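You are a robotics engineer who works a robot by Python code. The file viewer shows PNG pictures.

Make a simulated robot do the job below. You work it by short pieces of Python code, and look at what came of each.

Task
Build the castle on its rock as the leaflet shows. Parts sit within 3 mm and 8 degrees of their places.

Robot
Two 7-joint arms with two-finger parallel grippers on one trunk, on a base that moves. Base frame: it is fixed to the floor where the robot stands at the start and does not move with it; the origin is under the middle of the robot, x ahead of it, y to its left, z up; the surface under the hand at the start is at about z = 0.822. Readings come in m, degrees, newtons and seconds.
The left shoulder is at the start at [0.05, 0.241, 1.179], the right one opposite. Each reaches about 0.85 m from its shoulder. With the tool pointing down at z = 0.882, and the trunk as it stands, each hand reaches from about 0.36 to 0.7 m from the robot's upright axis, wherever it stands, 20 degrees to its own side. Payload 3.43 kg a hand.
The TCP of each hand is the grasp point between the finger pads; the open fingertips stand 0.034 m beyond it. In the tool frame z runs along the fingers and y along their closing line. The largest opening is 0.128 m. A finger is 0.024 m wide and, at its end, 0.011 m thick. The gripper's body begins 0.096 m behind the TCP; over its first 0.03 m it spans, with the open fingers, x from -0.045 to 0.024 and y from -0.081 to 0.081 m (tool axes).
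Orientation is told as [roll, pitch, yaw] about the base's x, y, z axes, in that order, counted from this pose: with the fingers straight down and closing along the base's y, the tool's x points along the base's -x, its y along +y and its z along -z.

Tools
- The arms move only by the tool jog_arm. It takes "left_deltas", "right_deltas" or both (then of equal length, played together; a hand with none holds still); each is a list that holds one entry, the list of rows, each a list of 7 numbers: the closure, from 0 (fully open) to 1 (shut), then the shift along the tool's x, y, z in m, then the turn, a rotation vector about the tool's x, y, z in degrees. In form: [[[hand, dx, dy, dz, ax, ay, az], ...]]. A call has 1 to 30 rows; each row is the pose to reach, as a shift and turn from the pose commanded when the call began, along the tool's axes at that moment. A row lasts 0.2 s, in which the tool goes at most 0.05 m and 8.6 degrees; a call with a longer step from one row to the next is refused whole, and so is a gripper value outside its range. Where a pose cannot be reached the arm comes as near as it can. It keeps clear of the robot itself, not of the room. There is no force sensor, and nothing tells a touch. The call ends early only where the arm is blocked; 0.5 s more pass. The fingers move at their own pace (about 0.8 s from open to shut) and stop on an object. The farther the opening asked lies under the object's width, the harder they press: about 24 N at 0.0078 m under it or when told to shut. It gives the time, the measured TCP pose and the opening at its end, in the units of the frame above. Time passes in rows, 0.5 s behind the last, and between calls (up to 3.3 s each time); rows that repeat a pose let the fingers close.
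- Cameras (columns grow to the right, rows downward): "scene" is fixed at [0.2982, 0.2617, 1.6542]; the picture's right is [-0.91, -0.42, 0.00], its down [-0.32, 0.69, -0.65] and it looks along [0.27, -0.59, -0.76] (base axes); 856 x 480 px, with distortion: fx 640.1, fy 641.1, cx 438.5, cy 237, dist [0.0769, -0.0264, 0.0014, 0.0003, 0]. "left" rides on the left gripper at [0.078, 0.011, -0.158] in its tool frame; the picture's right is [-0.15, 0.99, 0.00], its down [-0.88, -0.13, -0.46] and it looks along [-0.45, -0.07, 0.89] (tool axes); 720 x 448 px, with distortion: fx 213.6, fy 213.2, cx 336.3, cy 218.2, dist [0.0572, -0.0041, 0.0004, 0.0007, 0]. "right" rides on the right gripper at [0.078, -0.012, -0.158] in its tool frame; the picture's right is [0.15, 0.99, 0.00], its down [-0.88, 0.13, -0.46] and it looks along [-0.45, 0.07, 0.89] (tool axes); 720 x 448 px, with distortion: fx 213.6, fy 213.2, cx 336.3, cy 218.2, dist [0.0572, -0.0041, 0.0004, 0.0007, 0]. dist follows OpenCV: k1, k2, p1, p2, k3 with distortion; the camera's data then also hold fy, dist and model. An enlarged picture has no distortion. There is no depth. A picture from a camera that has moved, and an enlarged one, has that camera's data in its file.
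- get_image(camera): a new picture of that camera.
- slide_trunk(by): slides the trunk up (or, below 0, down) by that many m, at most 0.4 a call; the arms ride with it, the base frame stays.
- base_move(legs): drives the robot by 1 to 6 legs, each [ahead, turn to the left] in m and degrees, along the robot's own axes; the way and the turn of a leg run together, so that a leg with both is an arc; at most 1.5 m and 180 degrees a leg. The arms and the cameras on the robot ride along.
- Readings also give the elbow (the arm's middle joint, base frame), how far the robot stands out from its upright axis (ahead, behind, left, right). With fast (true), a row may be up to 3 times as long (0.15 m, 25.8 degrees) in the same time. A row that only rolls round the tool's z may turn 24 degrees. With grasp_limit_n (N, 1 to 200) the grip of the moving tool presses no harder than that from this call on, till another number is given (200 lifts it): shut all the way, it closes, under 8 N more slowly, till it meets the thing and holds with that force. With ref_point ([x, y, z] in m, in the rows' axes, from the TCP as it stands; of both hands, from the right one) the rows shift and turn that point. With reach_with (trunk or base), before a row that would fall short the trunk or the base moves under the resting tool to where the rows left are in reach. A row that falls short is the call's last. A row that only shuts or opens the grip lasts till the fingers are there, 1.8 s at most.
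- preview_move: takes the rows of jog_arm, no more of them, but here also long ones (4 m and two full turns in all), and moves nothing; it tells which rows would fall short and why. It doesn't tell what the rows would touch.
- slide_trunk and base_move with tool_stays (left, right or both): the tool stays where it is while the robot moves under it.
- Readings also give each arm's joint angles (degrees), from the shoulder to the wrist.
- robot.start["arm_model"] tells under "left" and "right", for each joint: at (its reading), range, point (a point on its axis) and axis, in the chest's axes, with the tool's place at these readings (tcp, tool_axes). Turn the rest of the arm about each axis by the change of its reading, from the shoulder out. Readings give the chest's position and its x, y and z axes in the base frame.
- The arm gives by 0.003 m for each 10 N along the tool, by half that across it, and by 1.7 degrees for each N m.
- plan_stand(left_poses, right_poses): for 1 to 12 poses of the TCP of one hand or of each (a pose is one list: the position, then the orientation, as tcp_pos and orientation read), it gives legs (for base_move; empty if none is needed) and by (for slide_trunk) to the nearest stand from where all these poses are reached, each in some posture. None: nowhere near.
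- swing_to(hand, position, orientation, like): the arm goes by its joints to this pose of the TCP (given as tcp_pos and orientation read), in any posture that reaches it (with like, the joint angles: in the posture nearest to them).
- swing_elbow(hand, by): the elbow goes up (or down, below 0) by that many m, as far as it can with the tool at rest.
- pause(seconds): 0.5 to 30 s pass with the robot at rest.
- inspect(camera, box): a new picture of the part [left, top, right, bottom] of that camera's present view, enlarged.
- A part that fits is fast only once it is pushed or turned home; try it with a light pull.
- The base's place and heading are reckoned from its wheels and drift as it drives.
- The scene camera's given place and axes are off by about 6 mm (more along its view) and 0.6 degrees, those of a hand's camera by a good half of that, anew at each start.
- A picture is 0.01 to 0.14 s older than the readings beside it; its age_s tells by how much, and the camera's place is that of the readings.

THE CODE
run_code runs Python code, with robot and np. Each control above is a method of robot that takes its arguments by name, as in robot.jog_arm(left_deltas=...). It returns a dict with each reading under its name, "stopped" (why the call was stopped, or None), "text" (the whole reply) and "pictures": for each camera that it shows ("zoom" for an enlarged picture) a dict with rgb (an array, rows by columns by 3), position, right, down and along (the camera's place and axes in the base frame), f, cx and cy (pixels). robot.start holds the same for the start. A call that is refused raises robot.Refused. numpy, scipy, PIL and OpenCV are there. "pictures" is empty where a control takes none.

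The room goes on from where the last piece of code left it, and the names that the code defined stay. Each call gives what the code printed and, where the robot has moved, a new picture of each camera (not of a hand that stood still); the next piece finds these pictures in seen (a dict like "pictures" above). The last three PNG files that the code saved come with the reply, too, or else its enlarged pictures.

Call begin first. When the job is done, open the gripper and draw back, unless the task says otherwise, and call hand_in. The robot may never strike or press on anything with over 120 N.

Request:
begin()

```text
The code runs in /workdir/runs/start0.
clock: 0.0
left_tcp_pos: [0.3047, -0.0165, 1.1657]
left_orientation: [-0.1, 0.0, 0.0]
left_width: 0.1279
left_joint angles: [119.5, 10.2, -77.6, 99.4, -57.8, 100.8, -84.3]
left_elbow: [0.3146, 0.2789, 1.3335]
right_tcp_pos: [0.3975, -0.4621, 1.1198]
right_orientation: [-0.1, -0.1, 0.1]
right_width: 0.128
right_joint angles: [101.4, -13.5, 70.8, 93.0, 76.9, 110.8, 96.1]
right_elbow: [0.35, -0.1859, 1.2447]
trunk travel left (down, up): [-0.35, 0.051]
robot x, y, heading: [0.0008, 0.0049, 0.2]
stands out: [0.443, 0.28, 0.33, 0.543]
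chest position: [0.0003, 0.0002, 1.1784]
chest axes: [[1.0, 0.0, 0.0], [0.0, 1.0, 0.0], [0.0, 0.0, 1.0]]
at 0 s; pictures: scene, right, left
```

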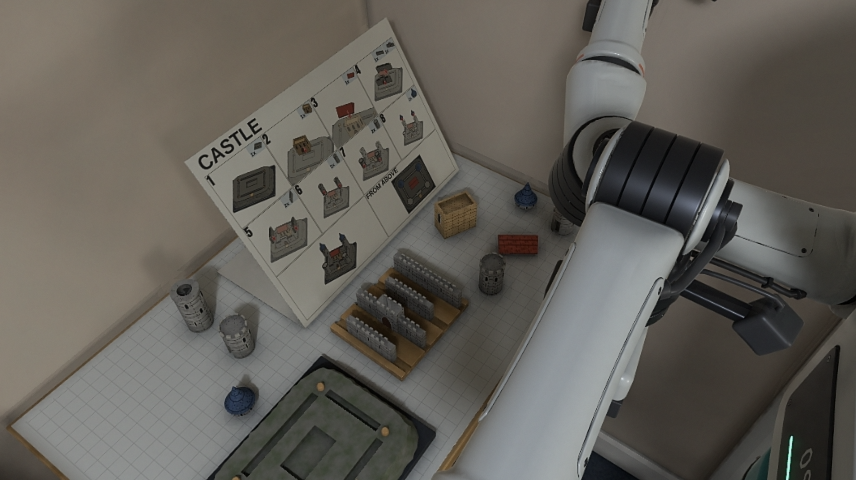

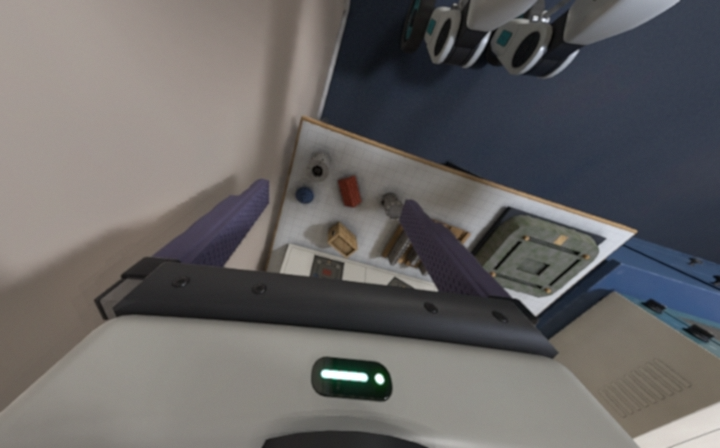

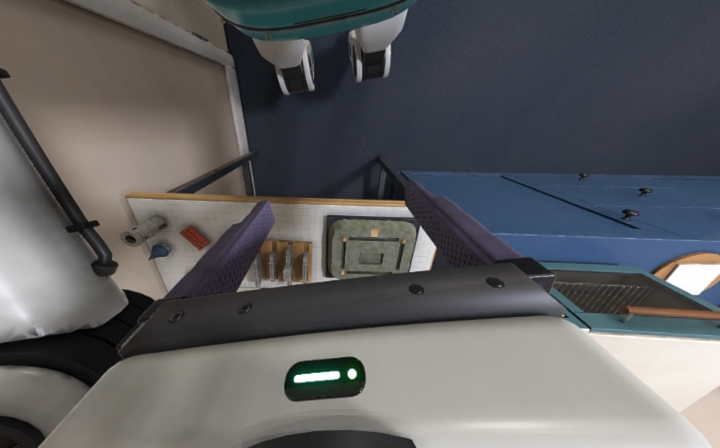

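```python
from PIL import Image
import cv2, json
print(robot.start.keys())
print({k:v for k,v in robot.start.items() if k not in ('pictures',)})
r=robot.inspect(camera='scene', box=[180,10,470,330])
z=r['pictures']['zoom']
print({k:(v if k!='rgb' else v.shape) for k,v in z.items()})
print({k:(v if k!='rgb' else v.shape) for k,v in robot.start['pictures']['left'].items()})
```

```text
dict_keys(['stopped', 'text', 'clock', 'left_tcp_pos', 'left_orientation', 'left_width', 'left_joint angles', 'left_elbow', 'right_tcp_pos', 'right_orientation', 'right_width', 'right_joint angles', 'right_elbow', 'trunk travel left (down, up)', 'robot x, y, heading', 'stands out', 'chest position', 'chest axes', 'pictures', 'arm_model'])
{'stopped': None, 'text': 'clock: 0.0\nleft_tcp_pos: [0.3047, -0.0165, 1.1657]\nleft_orientation: [-0.1, 0.0, 0.0]\nleft_width: 0.1279\nleft_joint angles: [119.5, 10.2, -77.6, 99.4, -57.8, 100.8, -84.3]\nleft_elbow: [0.3146, 0.2789, 1.3335]\nright_tcp_pos: [0.3975, -0.4621, 1.1198]\nright_orientation: [-0.1, -0.1, 0.1]\nright_width: 0.128\nright_joint angles: [101.4, -13.5, 70.8, 93.0, 76.9, 110.8, 96.1]\nright_elbow: [0.35, -0.1859, 1.2447]\ntrunk travel left (down, up): [-0.35, 0.051]\nrobot x, y, heading: [0.0008, 0.0049, 0.2]\nstands out: [0.443, 0.28, 0.33, 0.543]\nchest position: [0.0003, 0.0002, 1.1784]\nchest axes: [[1.0, 0.0, 0.0], [0.0, 1.0, 0.0], [0.0, 0.0, 1.0]]', 'clock': 0.0, 'left_tcp_pos': [0.3047, -0.0165, 1.1657], 'left_orientation': [-0.1, 0.0, 0.0], 'left_width': 0.1279, 'left_joint angles': [119.5, 10.2, -77.6, 99.4, -57.8, 100.8, -84.3], 'left_elbow': [0.3146, 0.2789, 1.3335], 'right_tcp_pos': [0.3975, -0.4621, 1.1198], 'right_orientation': [-0.1, -0.1, 0.1], 'right_width': 0.128, 'right_joint angles': [101.4, -13.5, 70.8, 93.0, 76.9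, 110.8, 96.1], 'right_elbow': [0.35, -0.1859, 1.2447], 'trunk travel left (down, up)': [-0.35, 0.051], 'robot x, y, heading': [0.0008, 0.0049, 0.2], 'stands out': [0.443, 0.28, 0.33, 0.543], 'chest position': [0.0003, 0.0002, 1.1784], 'chest axes': [[1.0, 0.0, 0.0], [0.0, 1.0, 0.0], [0.0, 0.0, 1.0]], 'arm_model': {'left': {'at': [119.51, 10.21, -77.62, 99.43, -57.84, 100.82, -84.33], 'range': [[-66.0, 170.0], [-23.0, 147.0], [-147.0, 147.0], [2.0, 144.0], [-164.0, 164.0], [-115.0, 115.0], [-172.0, 172.0]], 'point': [[0.05, 0.1768, 0.0], [0.05, 0.2412, 0.0], [0.1297, 0.2576, 0.0451], [0.3164, 0.2769, 0.1557], [0.3242, 0.1834, 0.1843], [0.3047, -0.016, 0.2228], [0.3047, -0.016, 0.1678]], 'axis': [[0.0, -1.0, 0.0], [-0.4926, 0.0, 0.8702], [-0.8565, -0.1773, -0.4848], [0.5143, -0.211, -0.8313], [0.0959, 0.9773, -0.1888], [0.9952, -0.0976, 0.0002], [-0.0001, 0.0011, 1.0]], 'slides': [False, False, False, False, False, False, False], 'tcp': [0.3047, -0.0162, -0.0132], 'tool_axes': [[-1.0, -0.0012, -0.0001], [-0.0012, 1.0, -0.0011], [0.0001, -0.0011, -1.0]]}, 'right': {'at': [101.4, -13.5, 70.78, 93.05, 76.93, 110.83, 96.15], 'range': [[-66.0, 170.0], [-23.0, 147.0], [-147.0, 147.0], [2.0, 144.0], [-164.0, 164.0], [-115.0, 115.0], [-172.0, 172.0]], 'point': [[0.05, -0.1767, 0.0], [0.05, -0.2411, 0.0], [0.1386, -0.2194, 0.0179], [0.3485, -0.1871, 0.0669], [0.3773, -0.2726, 0.1052], [0.3978, -0.4622, 0.1778], [0.3978, -0.4622, 0.1228]], 'axis': [[0.0, -1.0, 0.0], [0.1976, 0.0, -0.9803], [0.9532, 0.2335, 0.1921], [0.2619, -0.3201, -0.9105], [0.1002, -0.9293, 0.3556], [0.9942, 0.1072, 0.0], [0.0, 0.0, -1.0]], 'slides': [False, False, False, False, False, False, False], 'tcp': [0.3978, -0.4622, -0.0582], 'tool_axes': [[-1.0, -0.0001, 0.0], [-0.0001, 1.0, 0.0], [0.0, 0.0, -1.0]]}}}
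{'position': array([0.2982, 0.2617, 1.6542]), 'right': array([-0.9083, -0.4183,  0.    ]), 'down': array([-0.3182,  0.6909, -0.6492]), 'along': array([ 0.2716, -0.5896, -0.7606]), 'f': 966.0, 'cx': 596.9, 'cy': 339.2, 'age_s': 0.031, 'rgb': (479, 856, 3)}
{'position': array([ 0.2255, -0.0046,  1.3225]), 'right': array([ 1.451e-01,  9.894e-01, -9.000e-04]), 'down': array([ 0.881 , -0.1288,  0.4554]), 'along': array([ 0.4504, -0.0669, -0.8903]), 'f': 213.6, 'cx': 336.3, 'cy': 218.2, 'fy': 213.2, 'dist': array([ 0.0572, -0.0041,  0.0004,  0.0007,  0.    ]), 'model': 'radial', 'age_s': 0.045, 'rgb': (448, 720, 3)}
at 0 s; pictures: 002_zoom.png
```

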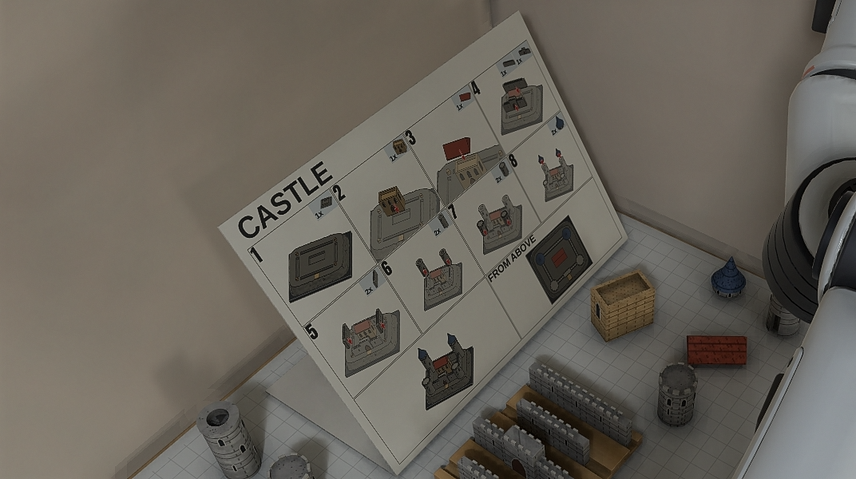

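```python
import os
def zoom(cam, box, name=None, up=1):
    r=robot.inspect(camera=cam, box=[int(b) for b in box])
    z=r['pictures']['zoom']
    if name:
        im=Image.fromarray(z['rgb'])
        if up!=1: im=im.resize((int(im.width*up),int(im.height*up)),Image.LANCZOS)
        im.save(name)
    return z
z1=zoom('scene',[200,130,343,210],'a.png',1.5)
z2=zoom('scene',[285,80,428,160],'b.png',1.5)
z3=zoom('scene',[320,35,463,115],'c.png',1.5)
print(z1['f'])
```

```text
3847.1
at 0 s; pictures: a.png, b.png, c.png
```

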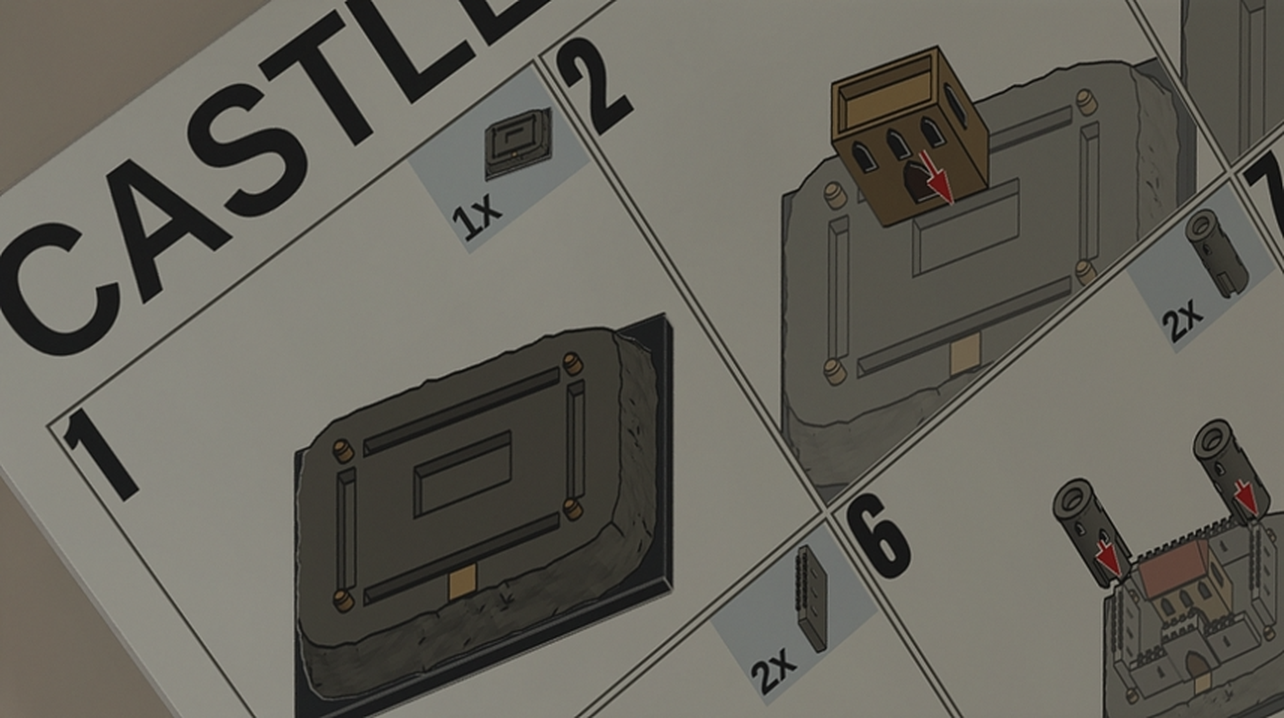

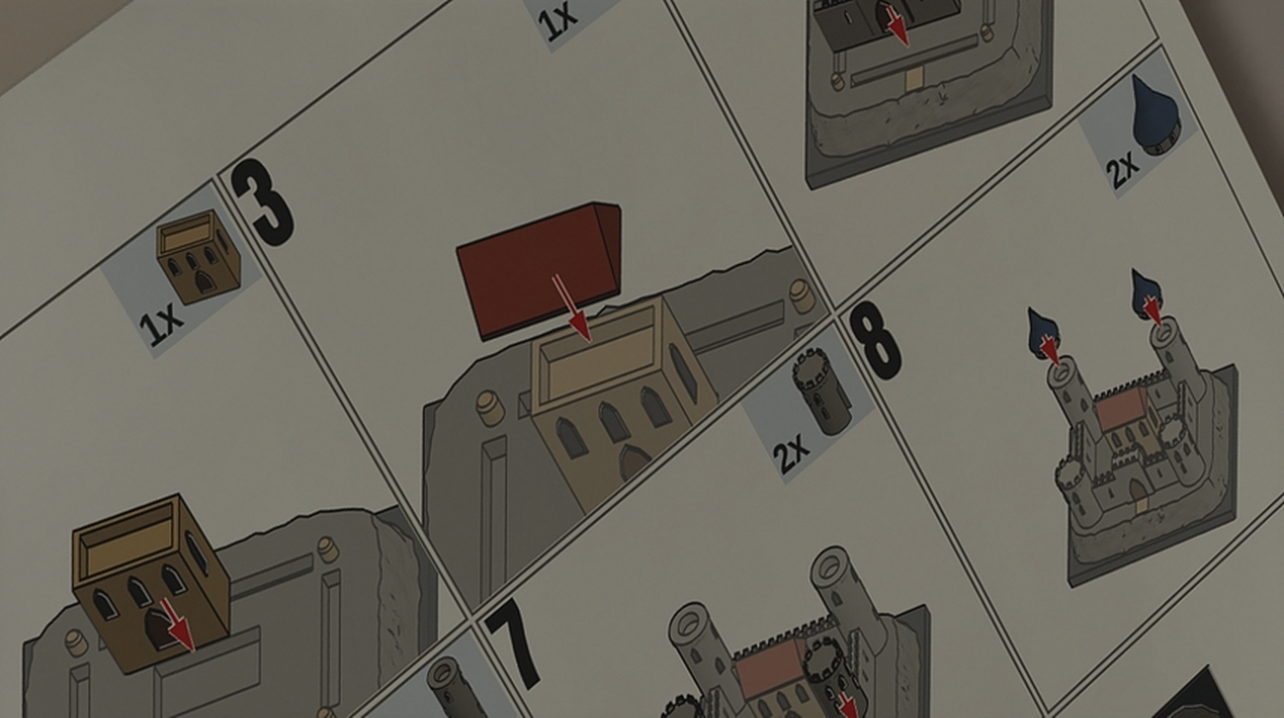

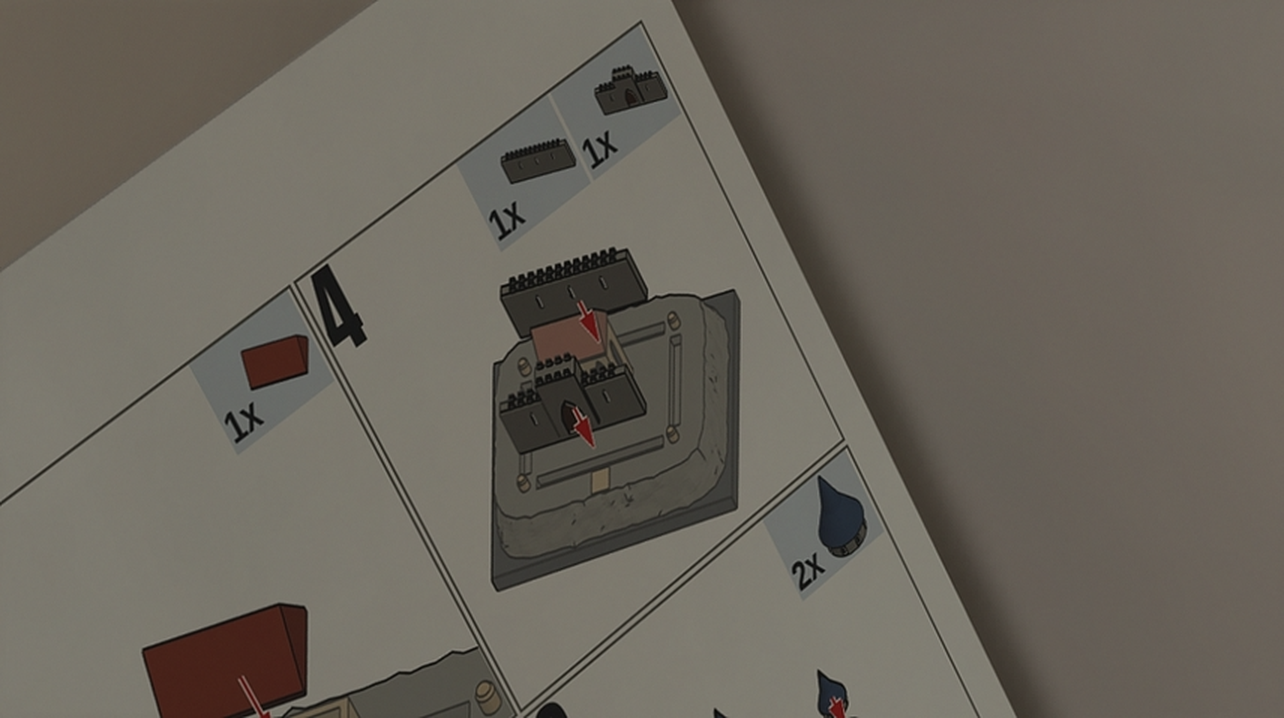

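```python
z1=zoom('scene',[230,185,373,265],'a.png',1.5)
z2=zoom('scene',[305,130,448,210],'b.png',1.5)
z3=zoom('scene',[270,220,413,300],'c.png',1.5)
```

```text
at 0 s; pictures: a.png, b.png, c.png
```

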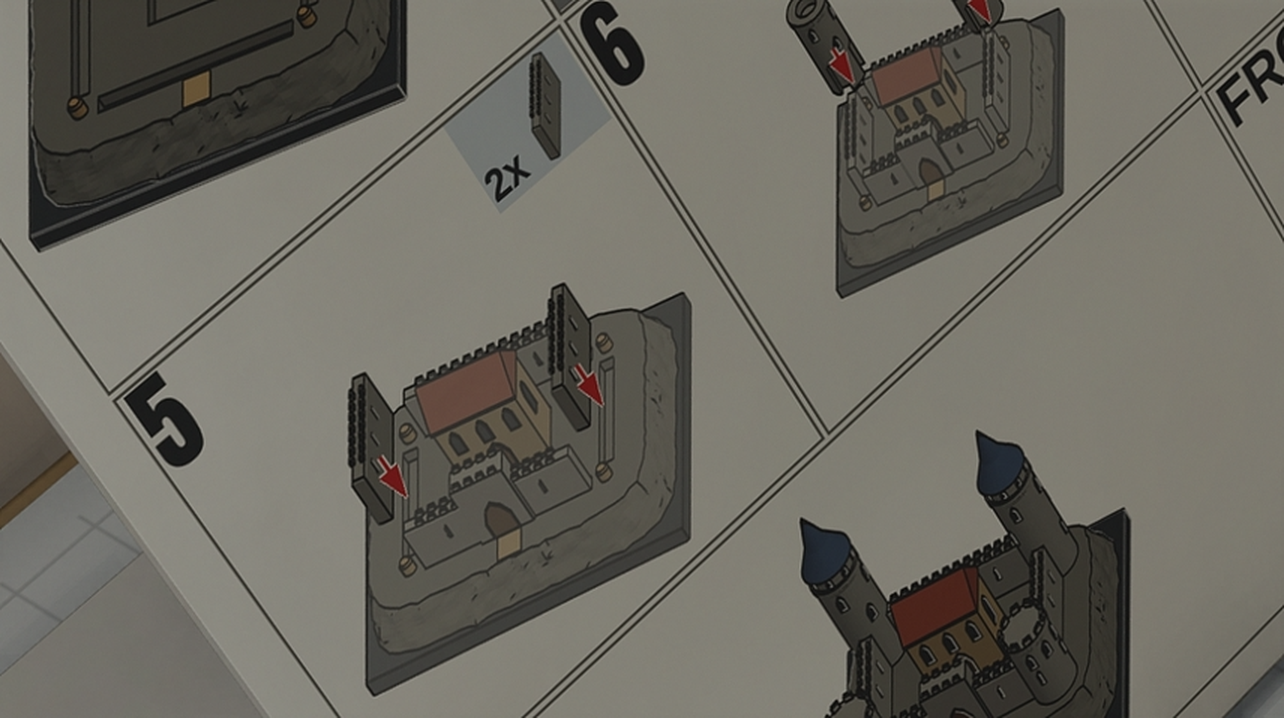

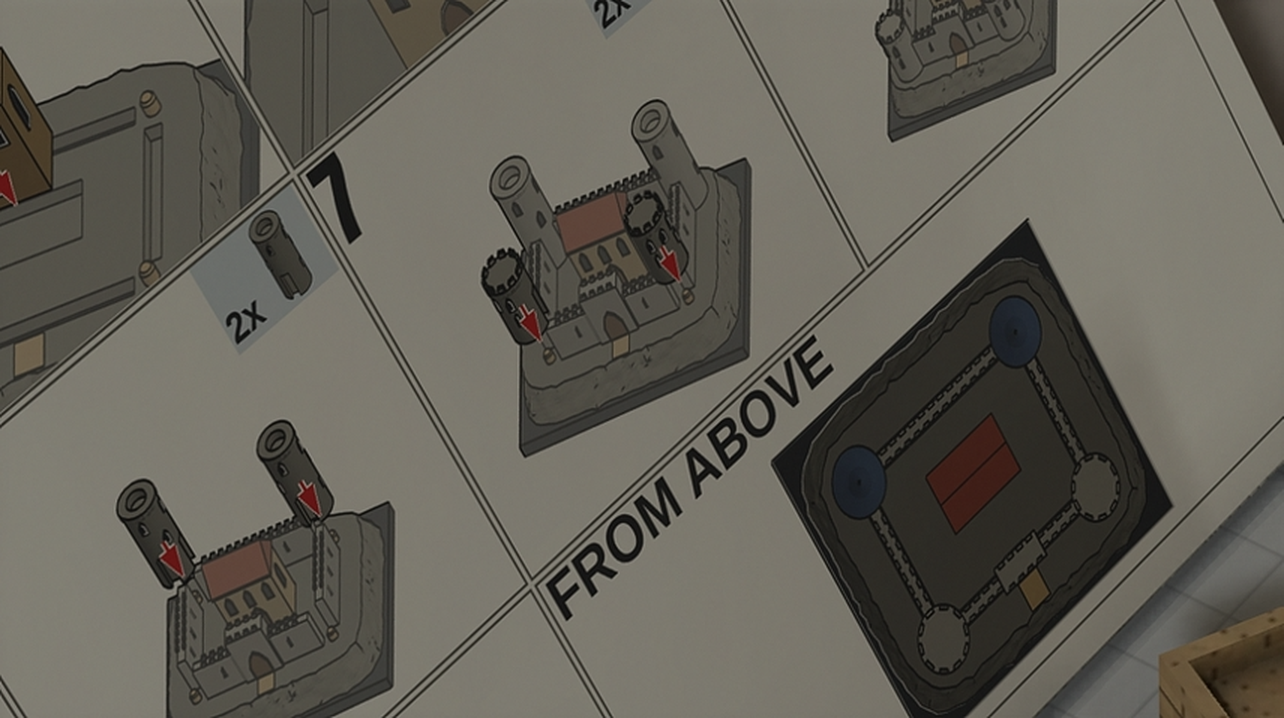

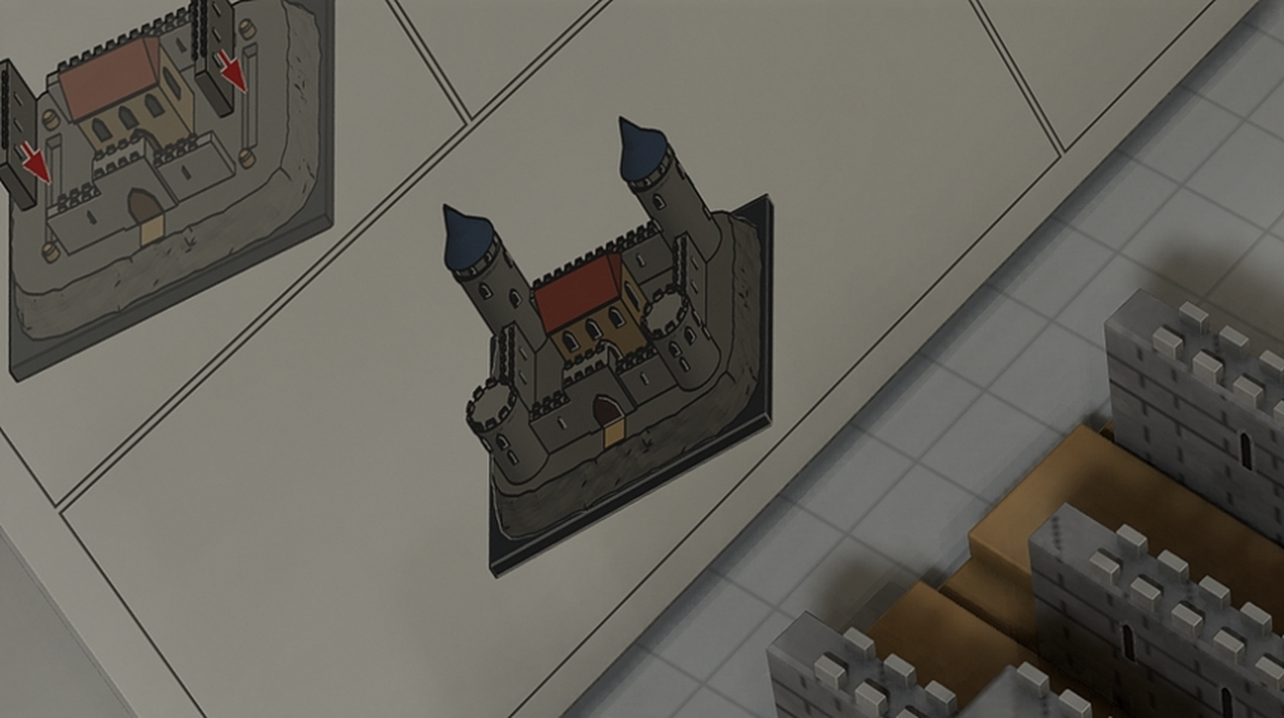

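```python
z1=zoom('scene',[150,265,320,360],'a.png',1.5)
z2=zoom('scene',[420,175,600,300],'b.png',1.5)
z3=zoom('scene',[300,240,500,385],'c.png',1.5)
```

```text
at 0 s; pictures: a.png, b.png, c.png
```

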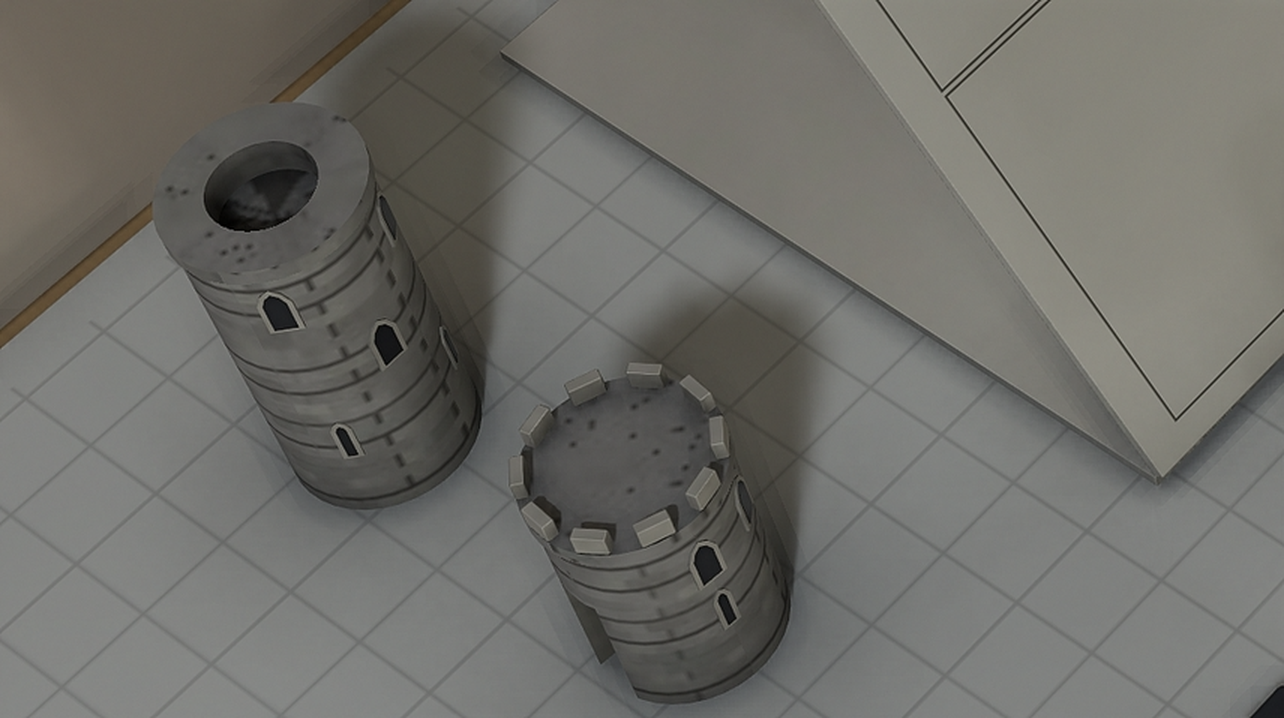

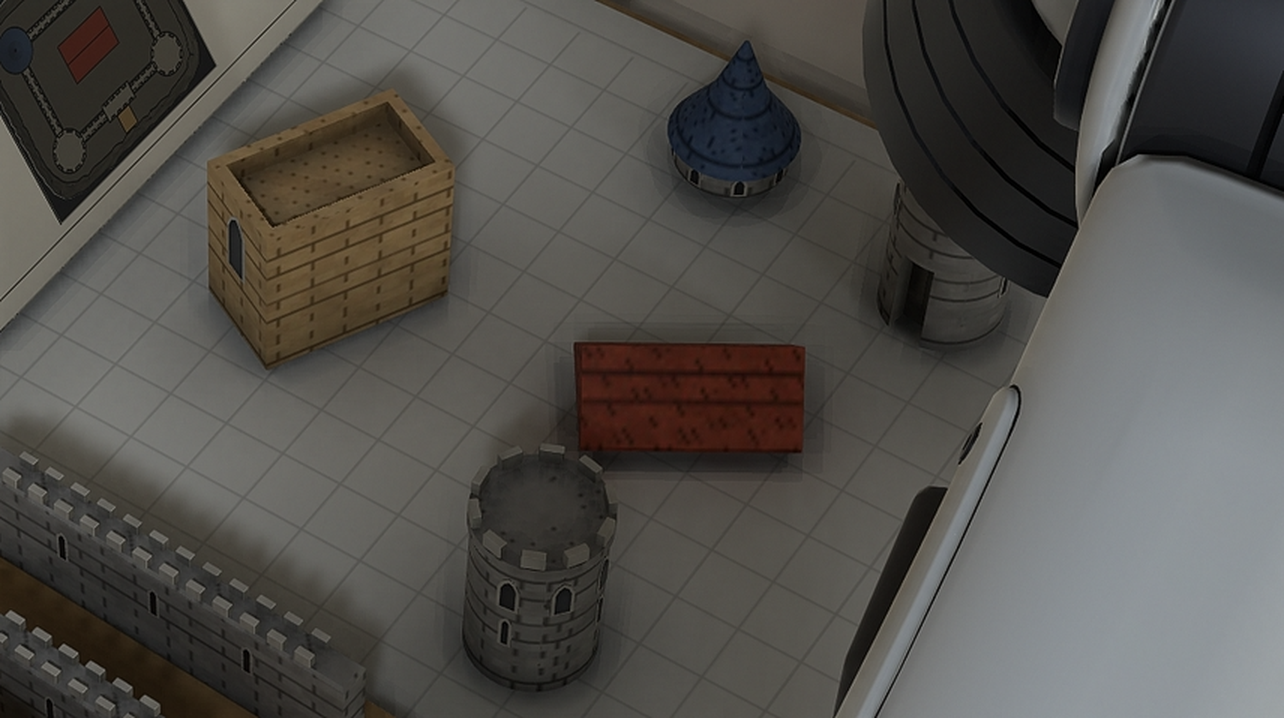

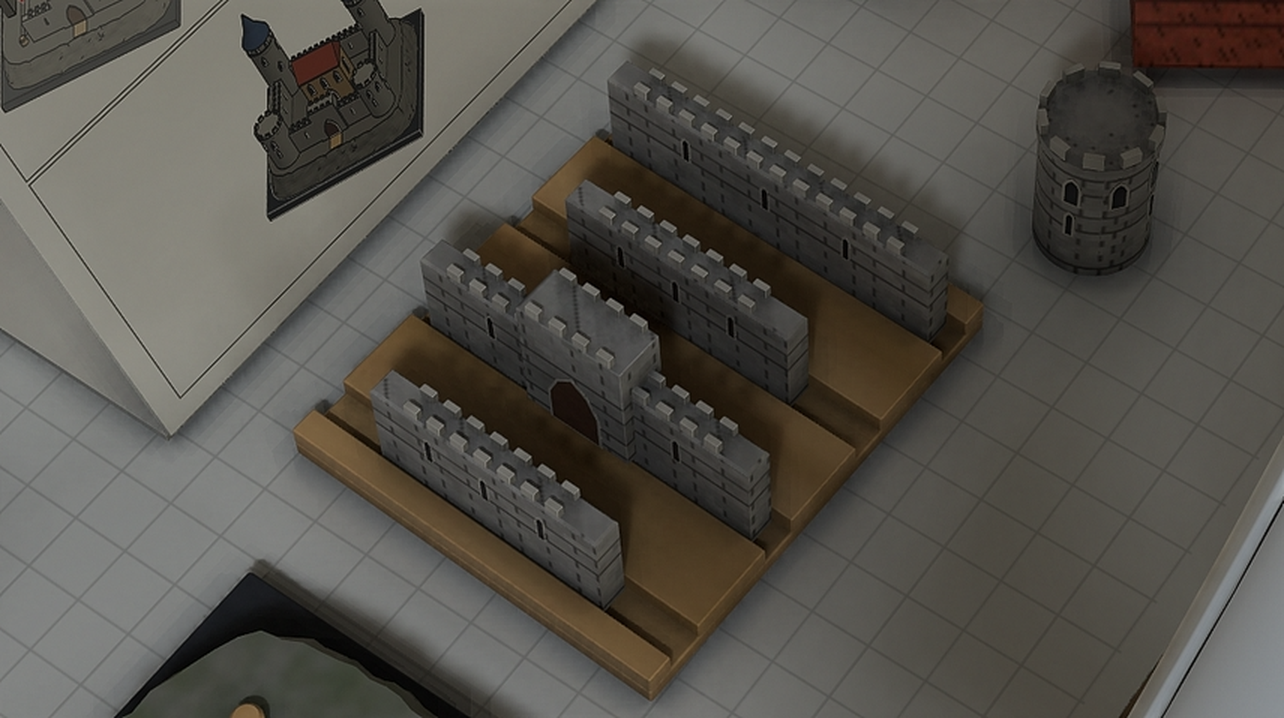

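```python
from scipy.spatial.transform import Rotation as Rot
from scipy.optimize import least_squares
np.set_printoptions(precision=4, suppress=True, linewidth=150)
def camR(p): return np.array([p['right'],p['down'],p['along']],float)
def proj(p,P):
    P=np.atleast_2d(np.asarray(P,float))
    Q=(P-np.asarray(p['position']))@camR(p).T
    x=Q[:,0]/Q[:,2]; y=Q[:,1]/Q[:,2]
    d=p.get('dist')
    if d is not None:
        k1,k2,p1,p2,k3=d
        r2=x*x+y*y; s=1+k1*r2+k2*r2**2+k3*r2**3
        x,y=x*s+2*p1*x*y+p2*(r2+2*x*x), y*s+p1*(r2+2*y*y)+2*p2*x*y
    return np.stack([p['f']*x+p['cx'],p.get('fy',p['f'])*y+p['cy']],1)
def ray(p,uv):
    uv=np.atleast_2d(np.asarray(uv,float))
    K=np.array([[p['f'],0,p['cx']],[0,p.get('fy',p['f']),p['cy']],[0,0,1.]])
    d=p.get('dist'); d=np.zeros(5) if d is None else np.asarray(d,float)
    xy=cv2.undistortPointsIter(uv.reshape(-1,1,2),K,d,None,None,(3,50,1e-9)).reshape(-1,2)
    v=np.c_[xy,np.ones(len(xy))]@camR(p)
    return v/np.linalg.norm(v,axis=1)[:,None]
def onz(p,uv,z):
    v=ray(p,uv); o=np.asarray(p['position'])
    return o+v*((z-o[2])/v[:,2])[:,None]
S0=robot.start['pictures']['scene']
print(S0.keys())
T=0.822
for n,uv in dict(tall1=(198,320),short1=(241,346),spire1=(241,405),hall=(457,226),roof=(518,246),spire2=(526,201),tall2=(561,228),short2=(490,286),rackA=(331,327),rackB=(404,382),rackC=(470,305),leafA=(305,326),leafB=(460,170),rockc=(324,354),rockd=(436,432),tc=(8,428)).items():
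    print(n,onz(S0,uv,T)[0])
def ortho(p,x0,x1,y0,y1,z,res=0.001):
    # picture: up = +x, left = +y
    xs=np.arange(x1,x0,-res); ys=np.arange(y1,y0,-res)
    X,Y=np.meshgrid(xs,ys,indexing='ij')
    uv=proj(p,np.c_[X.ravel(),Y.ravel(),np.full(X.size,z)]).astype(np.float32)
    return cv2.remap(p['rgb'],uv[:,0].reshape(X.shape),uv[:,1].reshape(X.shape),cv2.INTER_CUBIC)
Image.fromarray(ortho(S0,0.2,0.95,-0.8,0.4,T)).save('a.png')
```

```text
dict_keys(['position', 'right', 'down', 'along', 'f', 'cx', 'cy', 'fy', 'dist', 'model', 'age_s', 'rgb'])
tall1 [ 0.8589 -0.0795  0.822 ]
short1 [ 0.7725 -0.0688  0.822 ]
spire1 [0.716  0.0078 0.822 ]
hall [ 0.5767 -0.4196  0.822 ]
roof [ 0.4652 -0.4214  0.822 ]
spire2 [ 0.4884 -0.526   0.822 ]
tall2 [ 0.412  -0.4904  0.822 ]
short2 [ 0.4773 -0.3243  0.822 ]
rackA [ 0.6688 -0.1518  0.822 ]
rackB [ 0.5265 -0.1161  0.822 ]
rackC [ 0.4921 -0.2771  0.822 ]
leafA [ 0.7056 -0.1371  0.822 ]
leafB [ 0.6278 -0.5501  0.822 ]
rockc [ 0.654  -0.1076  0.822 ]
rockd [ 0.4541 -0.0685  0.822 ]
tc [0.976  0.1578 0.822 ]
at 0 s; pictures: a.png
```

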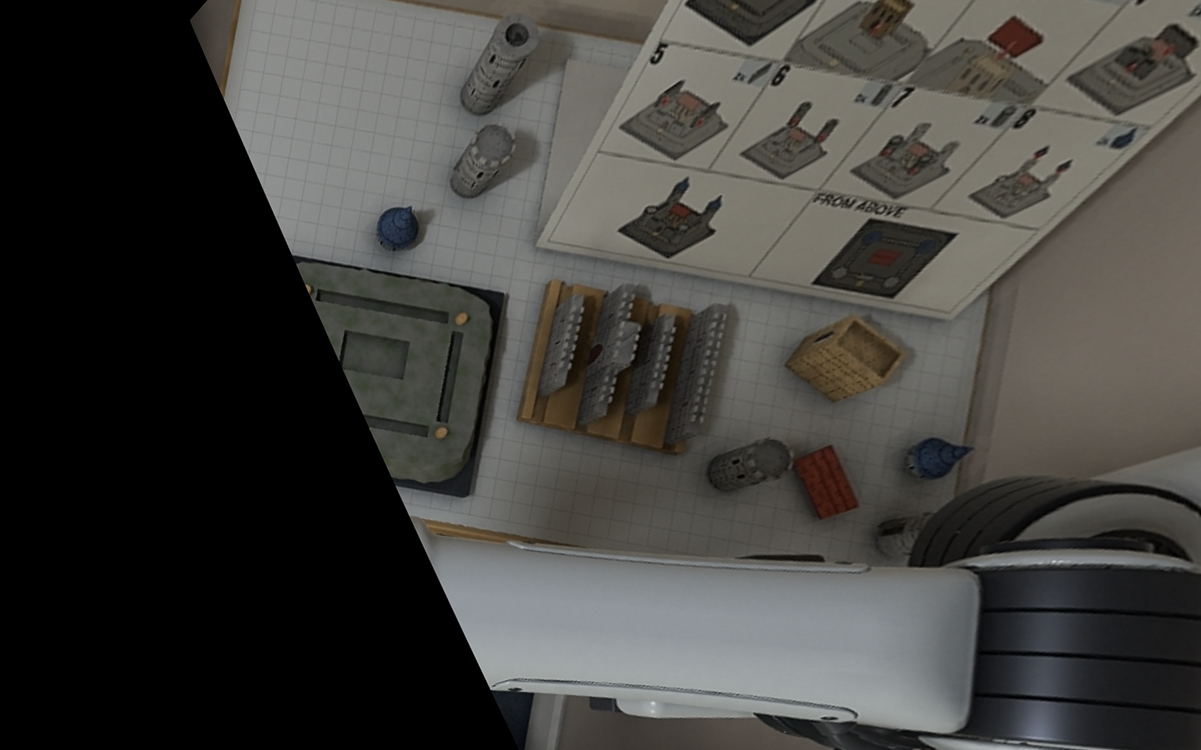

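```python
R0=np.diag([-1.,1,-1])
def Rof(o): return Rot.from_euler('xyz',o,degrees=True).as_matrix()@R0
def Oof(R): return Rot.from_matrix(R@R0.T).as_euler('xyz',degrees=True)
ST={'last':robot.start}
CMD={h:[np.array(robot.start[h+'_tcp_pos']),Rof(robot.start[h+'_orientation'])] for h in('left','right')}
GR={'left':0.,'right':0.}
def meas(h,r=None):
    r=r or ST['last']; return np.array(r[h+'_tcp_pos']),Rof(r[h+'_orientation'])
def resync(h=None):
    for k in ([h] if h else ['left','right']): CMD[k]=list(meas(k))
def status(h,r=None):
    r=r or ST['last']
    print(h,'pos',r[h+'_tcp_pos'],'ori',r[h+'_orientation'],'w',r[h+'_width'],'q',r[h+'_joint angles'],'elb',r[h+'_elbow'],'stopped',r['stopped'])
def path(p0,Ra,p1,Rb,step=0.03,ang=6):
    rv=Rot.from_matrix(Ra.T@Rb).as_rotvec()
    n=int(max(1,np.ceil(np.linalg.norm(p1-p0)/step-1e-6),np.ceil(np.degrees(np.linalg.norm(rv))/ang-1e-6)))
    return [(p0+(p1-p0)*t,Ra@Rot.from_rotvec(rv*t).as_matrix()) for t in np.arange(1,n+1)/n]
def torows(h,poses,g):
    p0,Ra=CMD[h]
    return [[float(g)]+list(map(float,Ra.T@(p-p0)))+list(map(float,Rot.from_matrix(Ra.T@R).as_rotvec(degrees=True))) for p,R in poses]
def runposes(h,poses,g=None,**kw):
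    if g is not None: GR[h]=g
    for i in range(0,len(poses),30):
        ch=poses[i:i+30]
        r=robot.jog_arm(**{h+'_deltas':[torows(h,ch,GR[h])]},**kw)
        ST['last']=r
        CMD[h]=[ch[-1][0].copy(),ch[-1][1].copy()]
        pm,Rm=meas(h)
        if r['stopped'] or np.linalg.norm(pm-CMD[h][0])>0.008:
            print('!! STOP/ERR',r['stopped'],pm-CMD[h][0]); print(r['text']); resync(h); ST['bad']=True
            return r
    ST['bad']=False
    return r
def go(h,pos=None,ori=None,g=None,step=0.03,ang=6,R=None,hold=0,**kw):
    p0,Ra=CMD[h]
    p1=p0 if pos is None else np.array(pos,float)
    Rb=R if R is not None else (Ra if ori is None else Rof(ori))
    ps=path(p0,Ra,p1,Rb,step,ang)
    return runposes(h,ps+[ps[-1]]*hold,g,**kw)
def prev(h,wps):
    poses=[(np.array(p,float),Rof(o)) for p,o in wps]
    r=robot.preview_move(**{h+'_deltas':[torows(h,poses,GR[h])]})
    return r['text']
print(prev('left',[([0.45,0.05,1.12],[0,0,0]),([0.56,0.05,1.05],[0,0,0]),([0.56,0.05,0.9],[0,0,0])]))
r=go('left',[0.50,0.05,1.08],[0,0,0])
status('left'); print(r['pictures'].keys()); print(r['text'])
```

```text
every row is in reach
left pos [0.5017, 0.051, 1.0785] ori [-0.1, 0.2, 0.0] w 0.1279 q [105.5, 14.9, -88.3, 74.9, -76.7, 99.3, -118.6] elb [0.3464, 0.2979, 1.2618] stopped None
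dict_keys([])
clock: 2.1
left_tcp_pos: [0.5017, 0.051, 1.0785]
left_orientation: [-0.1, 0.2, 0.0]
left_width: 0.1279
left_joint angles: [105.5, 14.9, -88.3, 74.9, -76.7, 99.3, -118.6]
left_elbow: [0.3464, 0.2979, 1.2618]
right_tcp_pos: [0.3974, -0.462, 1.1199]
right_orientation: [-0.1, -0.1, 0.1]
right_width: 0.128
right_joint angles: [101.3, -13.6, 70.8, 93.2, 77.0, 110.7, 96.1]
right_elbow: [0.35, -0.1859, 1.2447]
left joints allow a turn about the tool's z of: [50.0, -310.0]
trunk travel left (down, up): [-0.35, 0.051]
robot x, y, heading: [0.0008, 0.0049, 0.2]
stands out: [0.548, 0.28, 0.363, 0.543]
chest position: [-0.0012, 0.0002, 1.1795]
chest axes: [[1.0, 0.0, 0.0001], [0.0, 1.0, 0.0], [-0.0001, 0.0, 1.0]]
at 2 s; pictures: scene, left
```

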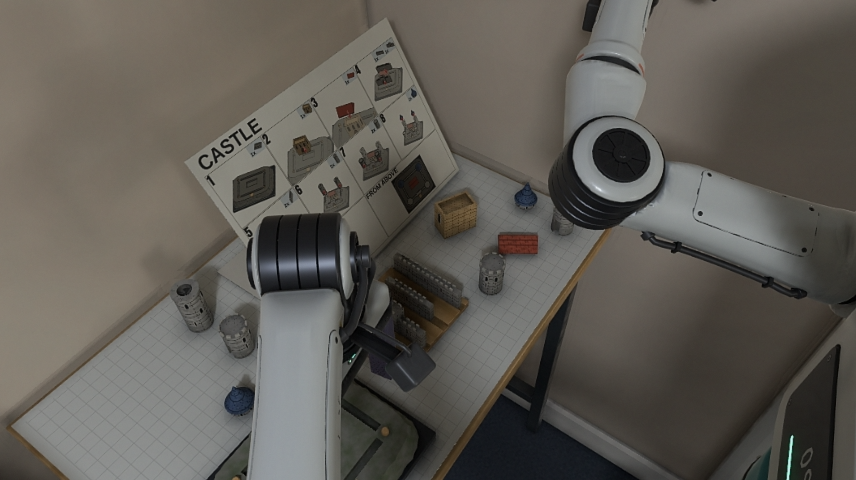

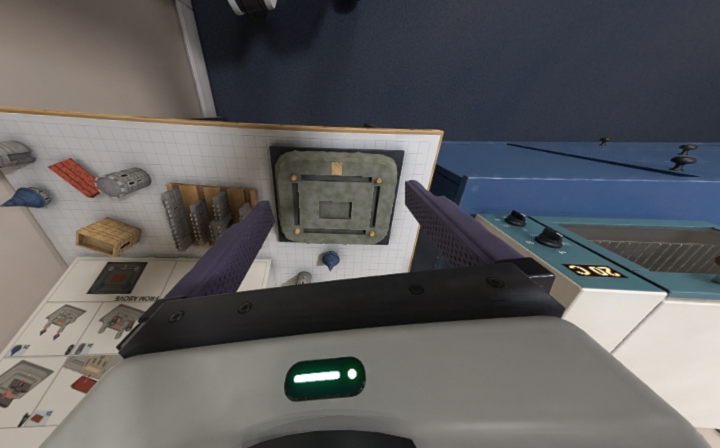

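```python
LOG=[]
def snap(cam,box=None,name=None,up=1,tag=None):
    r=robot.get_image(camera=cam) if box is None else robot.inspect(camera=cam,box=[int(b) for b in box])
    p=dict(r['pictures'][cam if box is None else 'zoom'])
    p['cam']=cam; p['tag']=tag; p['box']=box
    for k in ('left_tcp_pos','left_orientation','right_tcp_pos','right_orientation','robot x, y, heading'):
        if k in r: p[k]=r[k]
    if cam!='scene':
        p['tcp']=meas(cam,r if cam+'_tcp_pos' in r else None)
    if name:
        im=Image.fromarray(p['rgb'])
        if up!=1: im=im.resize((int(im.width*up),int(im.height*up)),Image.LANCZOS)
        im.save(name)
    LOG.append(p); p['id']=len(LOG)-1
    return p
p=snap('left',[255,135,425,255],'a.png',1.6)
print({k:v for k,v in p.items() if k!='rgb'},p['rgb'].shape)
r=robot.get_image(camera='left'); print(r['text'])
p2=snap('left',[130,150,560,340],'b.png',1.6)
print({k:v for k,v in p2.items() if k!='rgb'})
```

```text
{'position': array([0.4257, 0.0623, 1.2374]), 'right': array([ 0.1451,  0.9894, -0.0028]), 'down': array([ 0.8821, -0.1282,  0.4533]), 'along': array([ 0.4482, -0.0682, -0.8914]), 'f': 804.3, 'cx': 346.6, 'cy': 311.4, 'age_s': 0.045, 'cam': 'left', 'tag': None, 'box': [255, 135, 425, 255], 'tcp': (array([0.5017, 0.051 , 1.0785]), array([[-1.    , -0.    , -0.0035],
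       [ 0.    ,  1.    , -0.0017],
       [ 0.0035, -0.0017, -1.    ]])), 'id': 0} (450, 720, 3)
taken
{'position': array([0.4257, 0.0623, 1.2374]), 'right': array([ 0.1451,  0.9894, -0.0028]), 'down': array([ 0.8821, -0.1282,  0.4533]), 'along': array([ 0.4482, -0.0682, -0.8914]), 'f': 375.6, 'cx': 347.1, 'cy': 179.3, 'age_s': 0.045, 'cam': 'left', 'tag': None, 'box': [130, 150, 560, 340], 'tcp': (array([0.5017, 0.051 , 1.0785]), array([[-1.    , -0.    , -0.0035],
       [ 0.    ,  1.    , -0.0017],
       [ 0.0035, -0.0017, -1.    ]])), 'id': 1}
at 2 s; pictures: a.png, b.png
```

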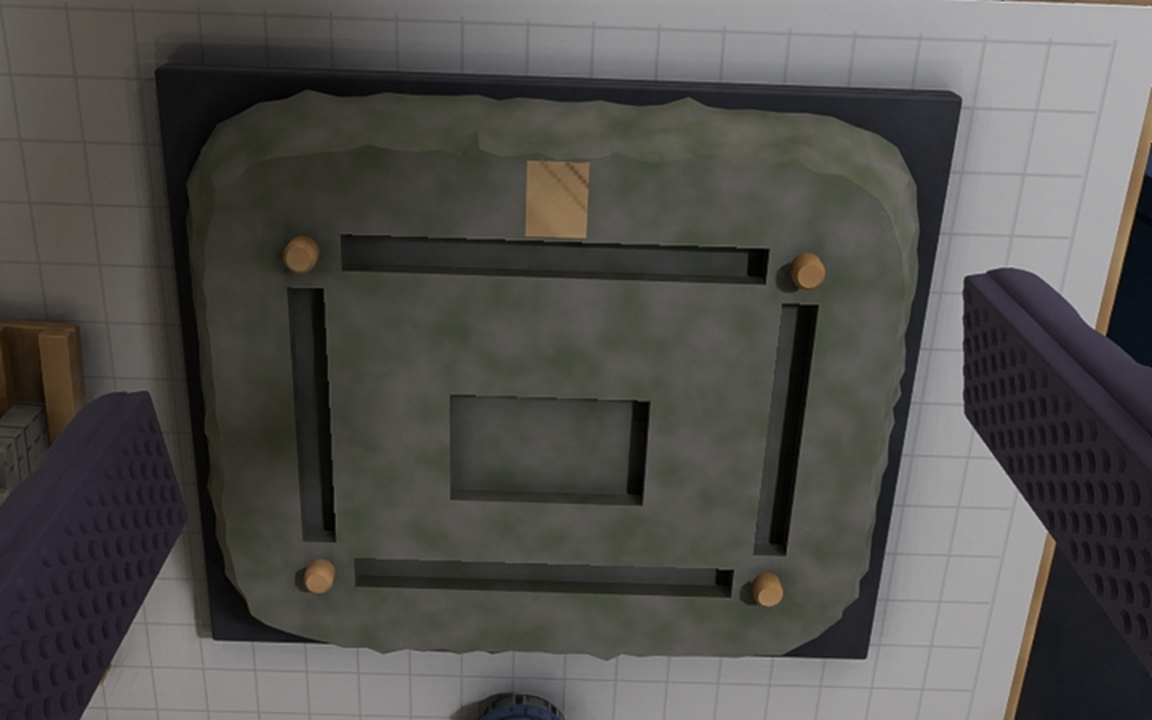

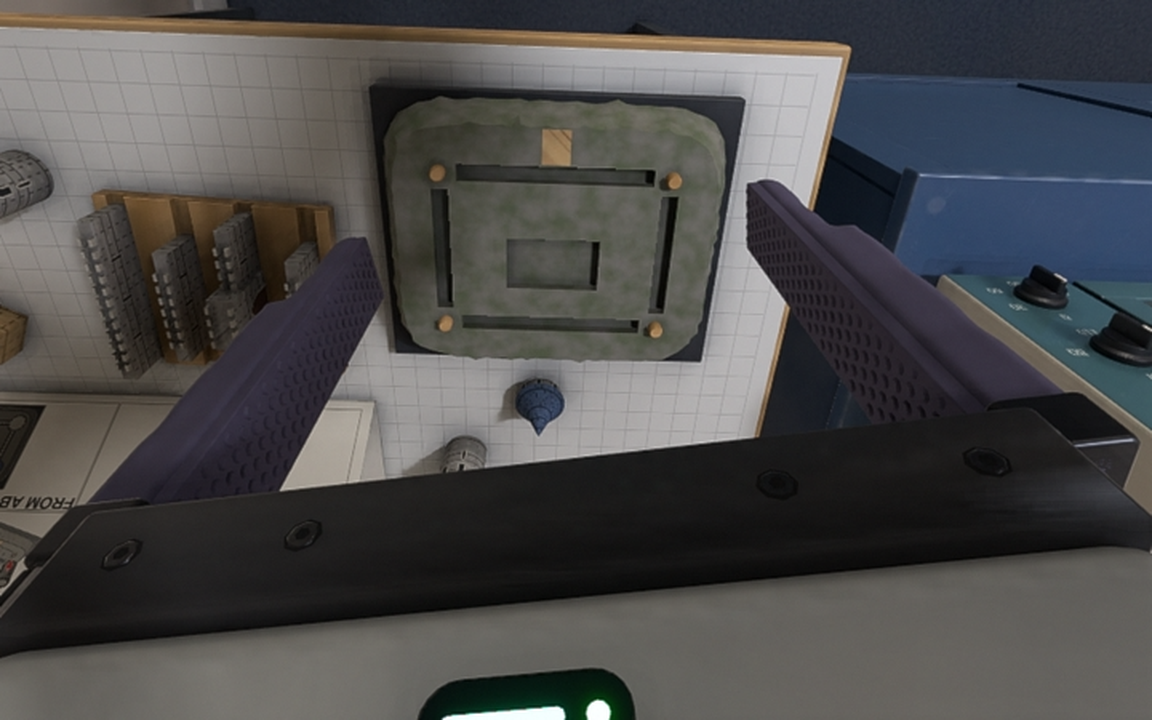

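```python
from scipy import ndimage as ndi
p=LOG[1]
O=ortho(p,0.40,0.80,-0.30,0.25,T,0.0005)
Image.fromarray(O).save('a.png')
def gridscan(p,x0,x1,y0,y1,z=T,res=0.0005):
    O=ortho(p,x0,x1,y0,y1,z,res).astype(float); g=O.mean(2)
    bg=ndi.median_filter(g,11); d=np.clip((bg-g)/np.maximum(bg,1),0,0.15)
    m=ndi.binary_erosion((bg>85)&(np.ptp(O,axis=2)<18),iterations=5)
    xs=np.arange(x1,x0,-res); ys=np.arange(y1,y0,-res); X,Y=np.meshgrid(xs,ys,indexing='ij')
    X,Y,d=X[m],Y[m],d[m]; d=d-d.mean()
    out=[]
    for ax in (0,90):
        best=(0,)
        for a in np.arange(-14,-6,0.1):
            u=X*np.cos(np.radians(a+ax))+Y*np.sin(np.radians(a+ax))
            hb=np.bincount(((u+2)/0.0002).astype(int),d); uu=(np.arange(len(hb))+.5)*0.0002-2; k=hb!=0
            for s in np.arange(0.019,0.021,0.00002):
                c=(hb[k]*np.exp(2j*np.pi*uu[k]/s)).sum()
                if abs(c)>best[0]: best=(abs(c),a,s,np.angle(c)/2/np.pi*s)
        out.append(best)
    return out
print(gridscan(p,0.40,0.80,-0.30,0.25))
print(gridscan(S0,0.40,0.98,-0.55,0.2))
```

```text
[(np.float64(607.0093390003867), np.float64(-10.300000000000013), np.float64(0.020019999999999958), np.float64(-0.003286417729390671)), (np.float64(762.4428337705873), np.float64(-10.000000000000014), np.float64(0.01995999999999996), np.float64(0.00613415854849658))]
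[(np.float64(1315.924281167081), np.float64(-9.900000000000015), np.float64(0.019899999999999963), np.float64(0.004755399773535891)), (np.float64(1007.6466449465804), np.float64(-9.600000000000016), np.float64(0.019879999999999964), np.float64(0.0031857464526204434))]
at 2 s; pictures: a.png
```

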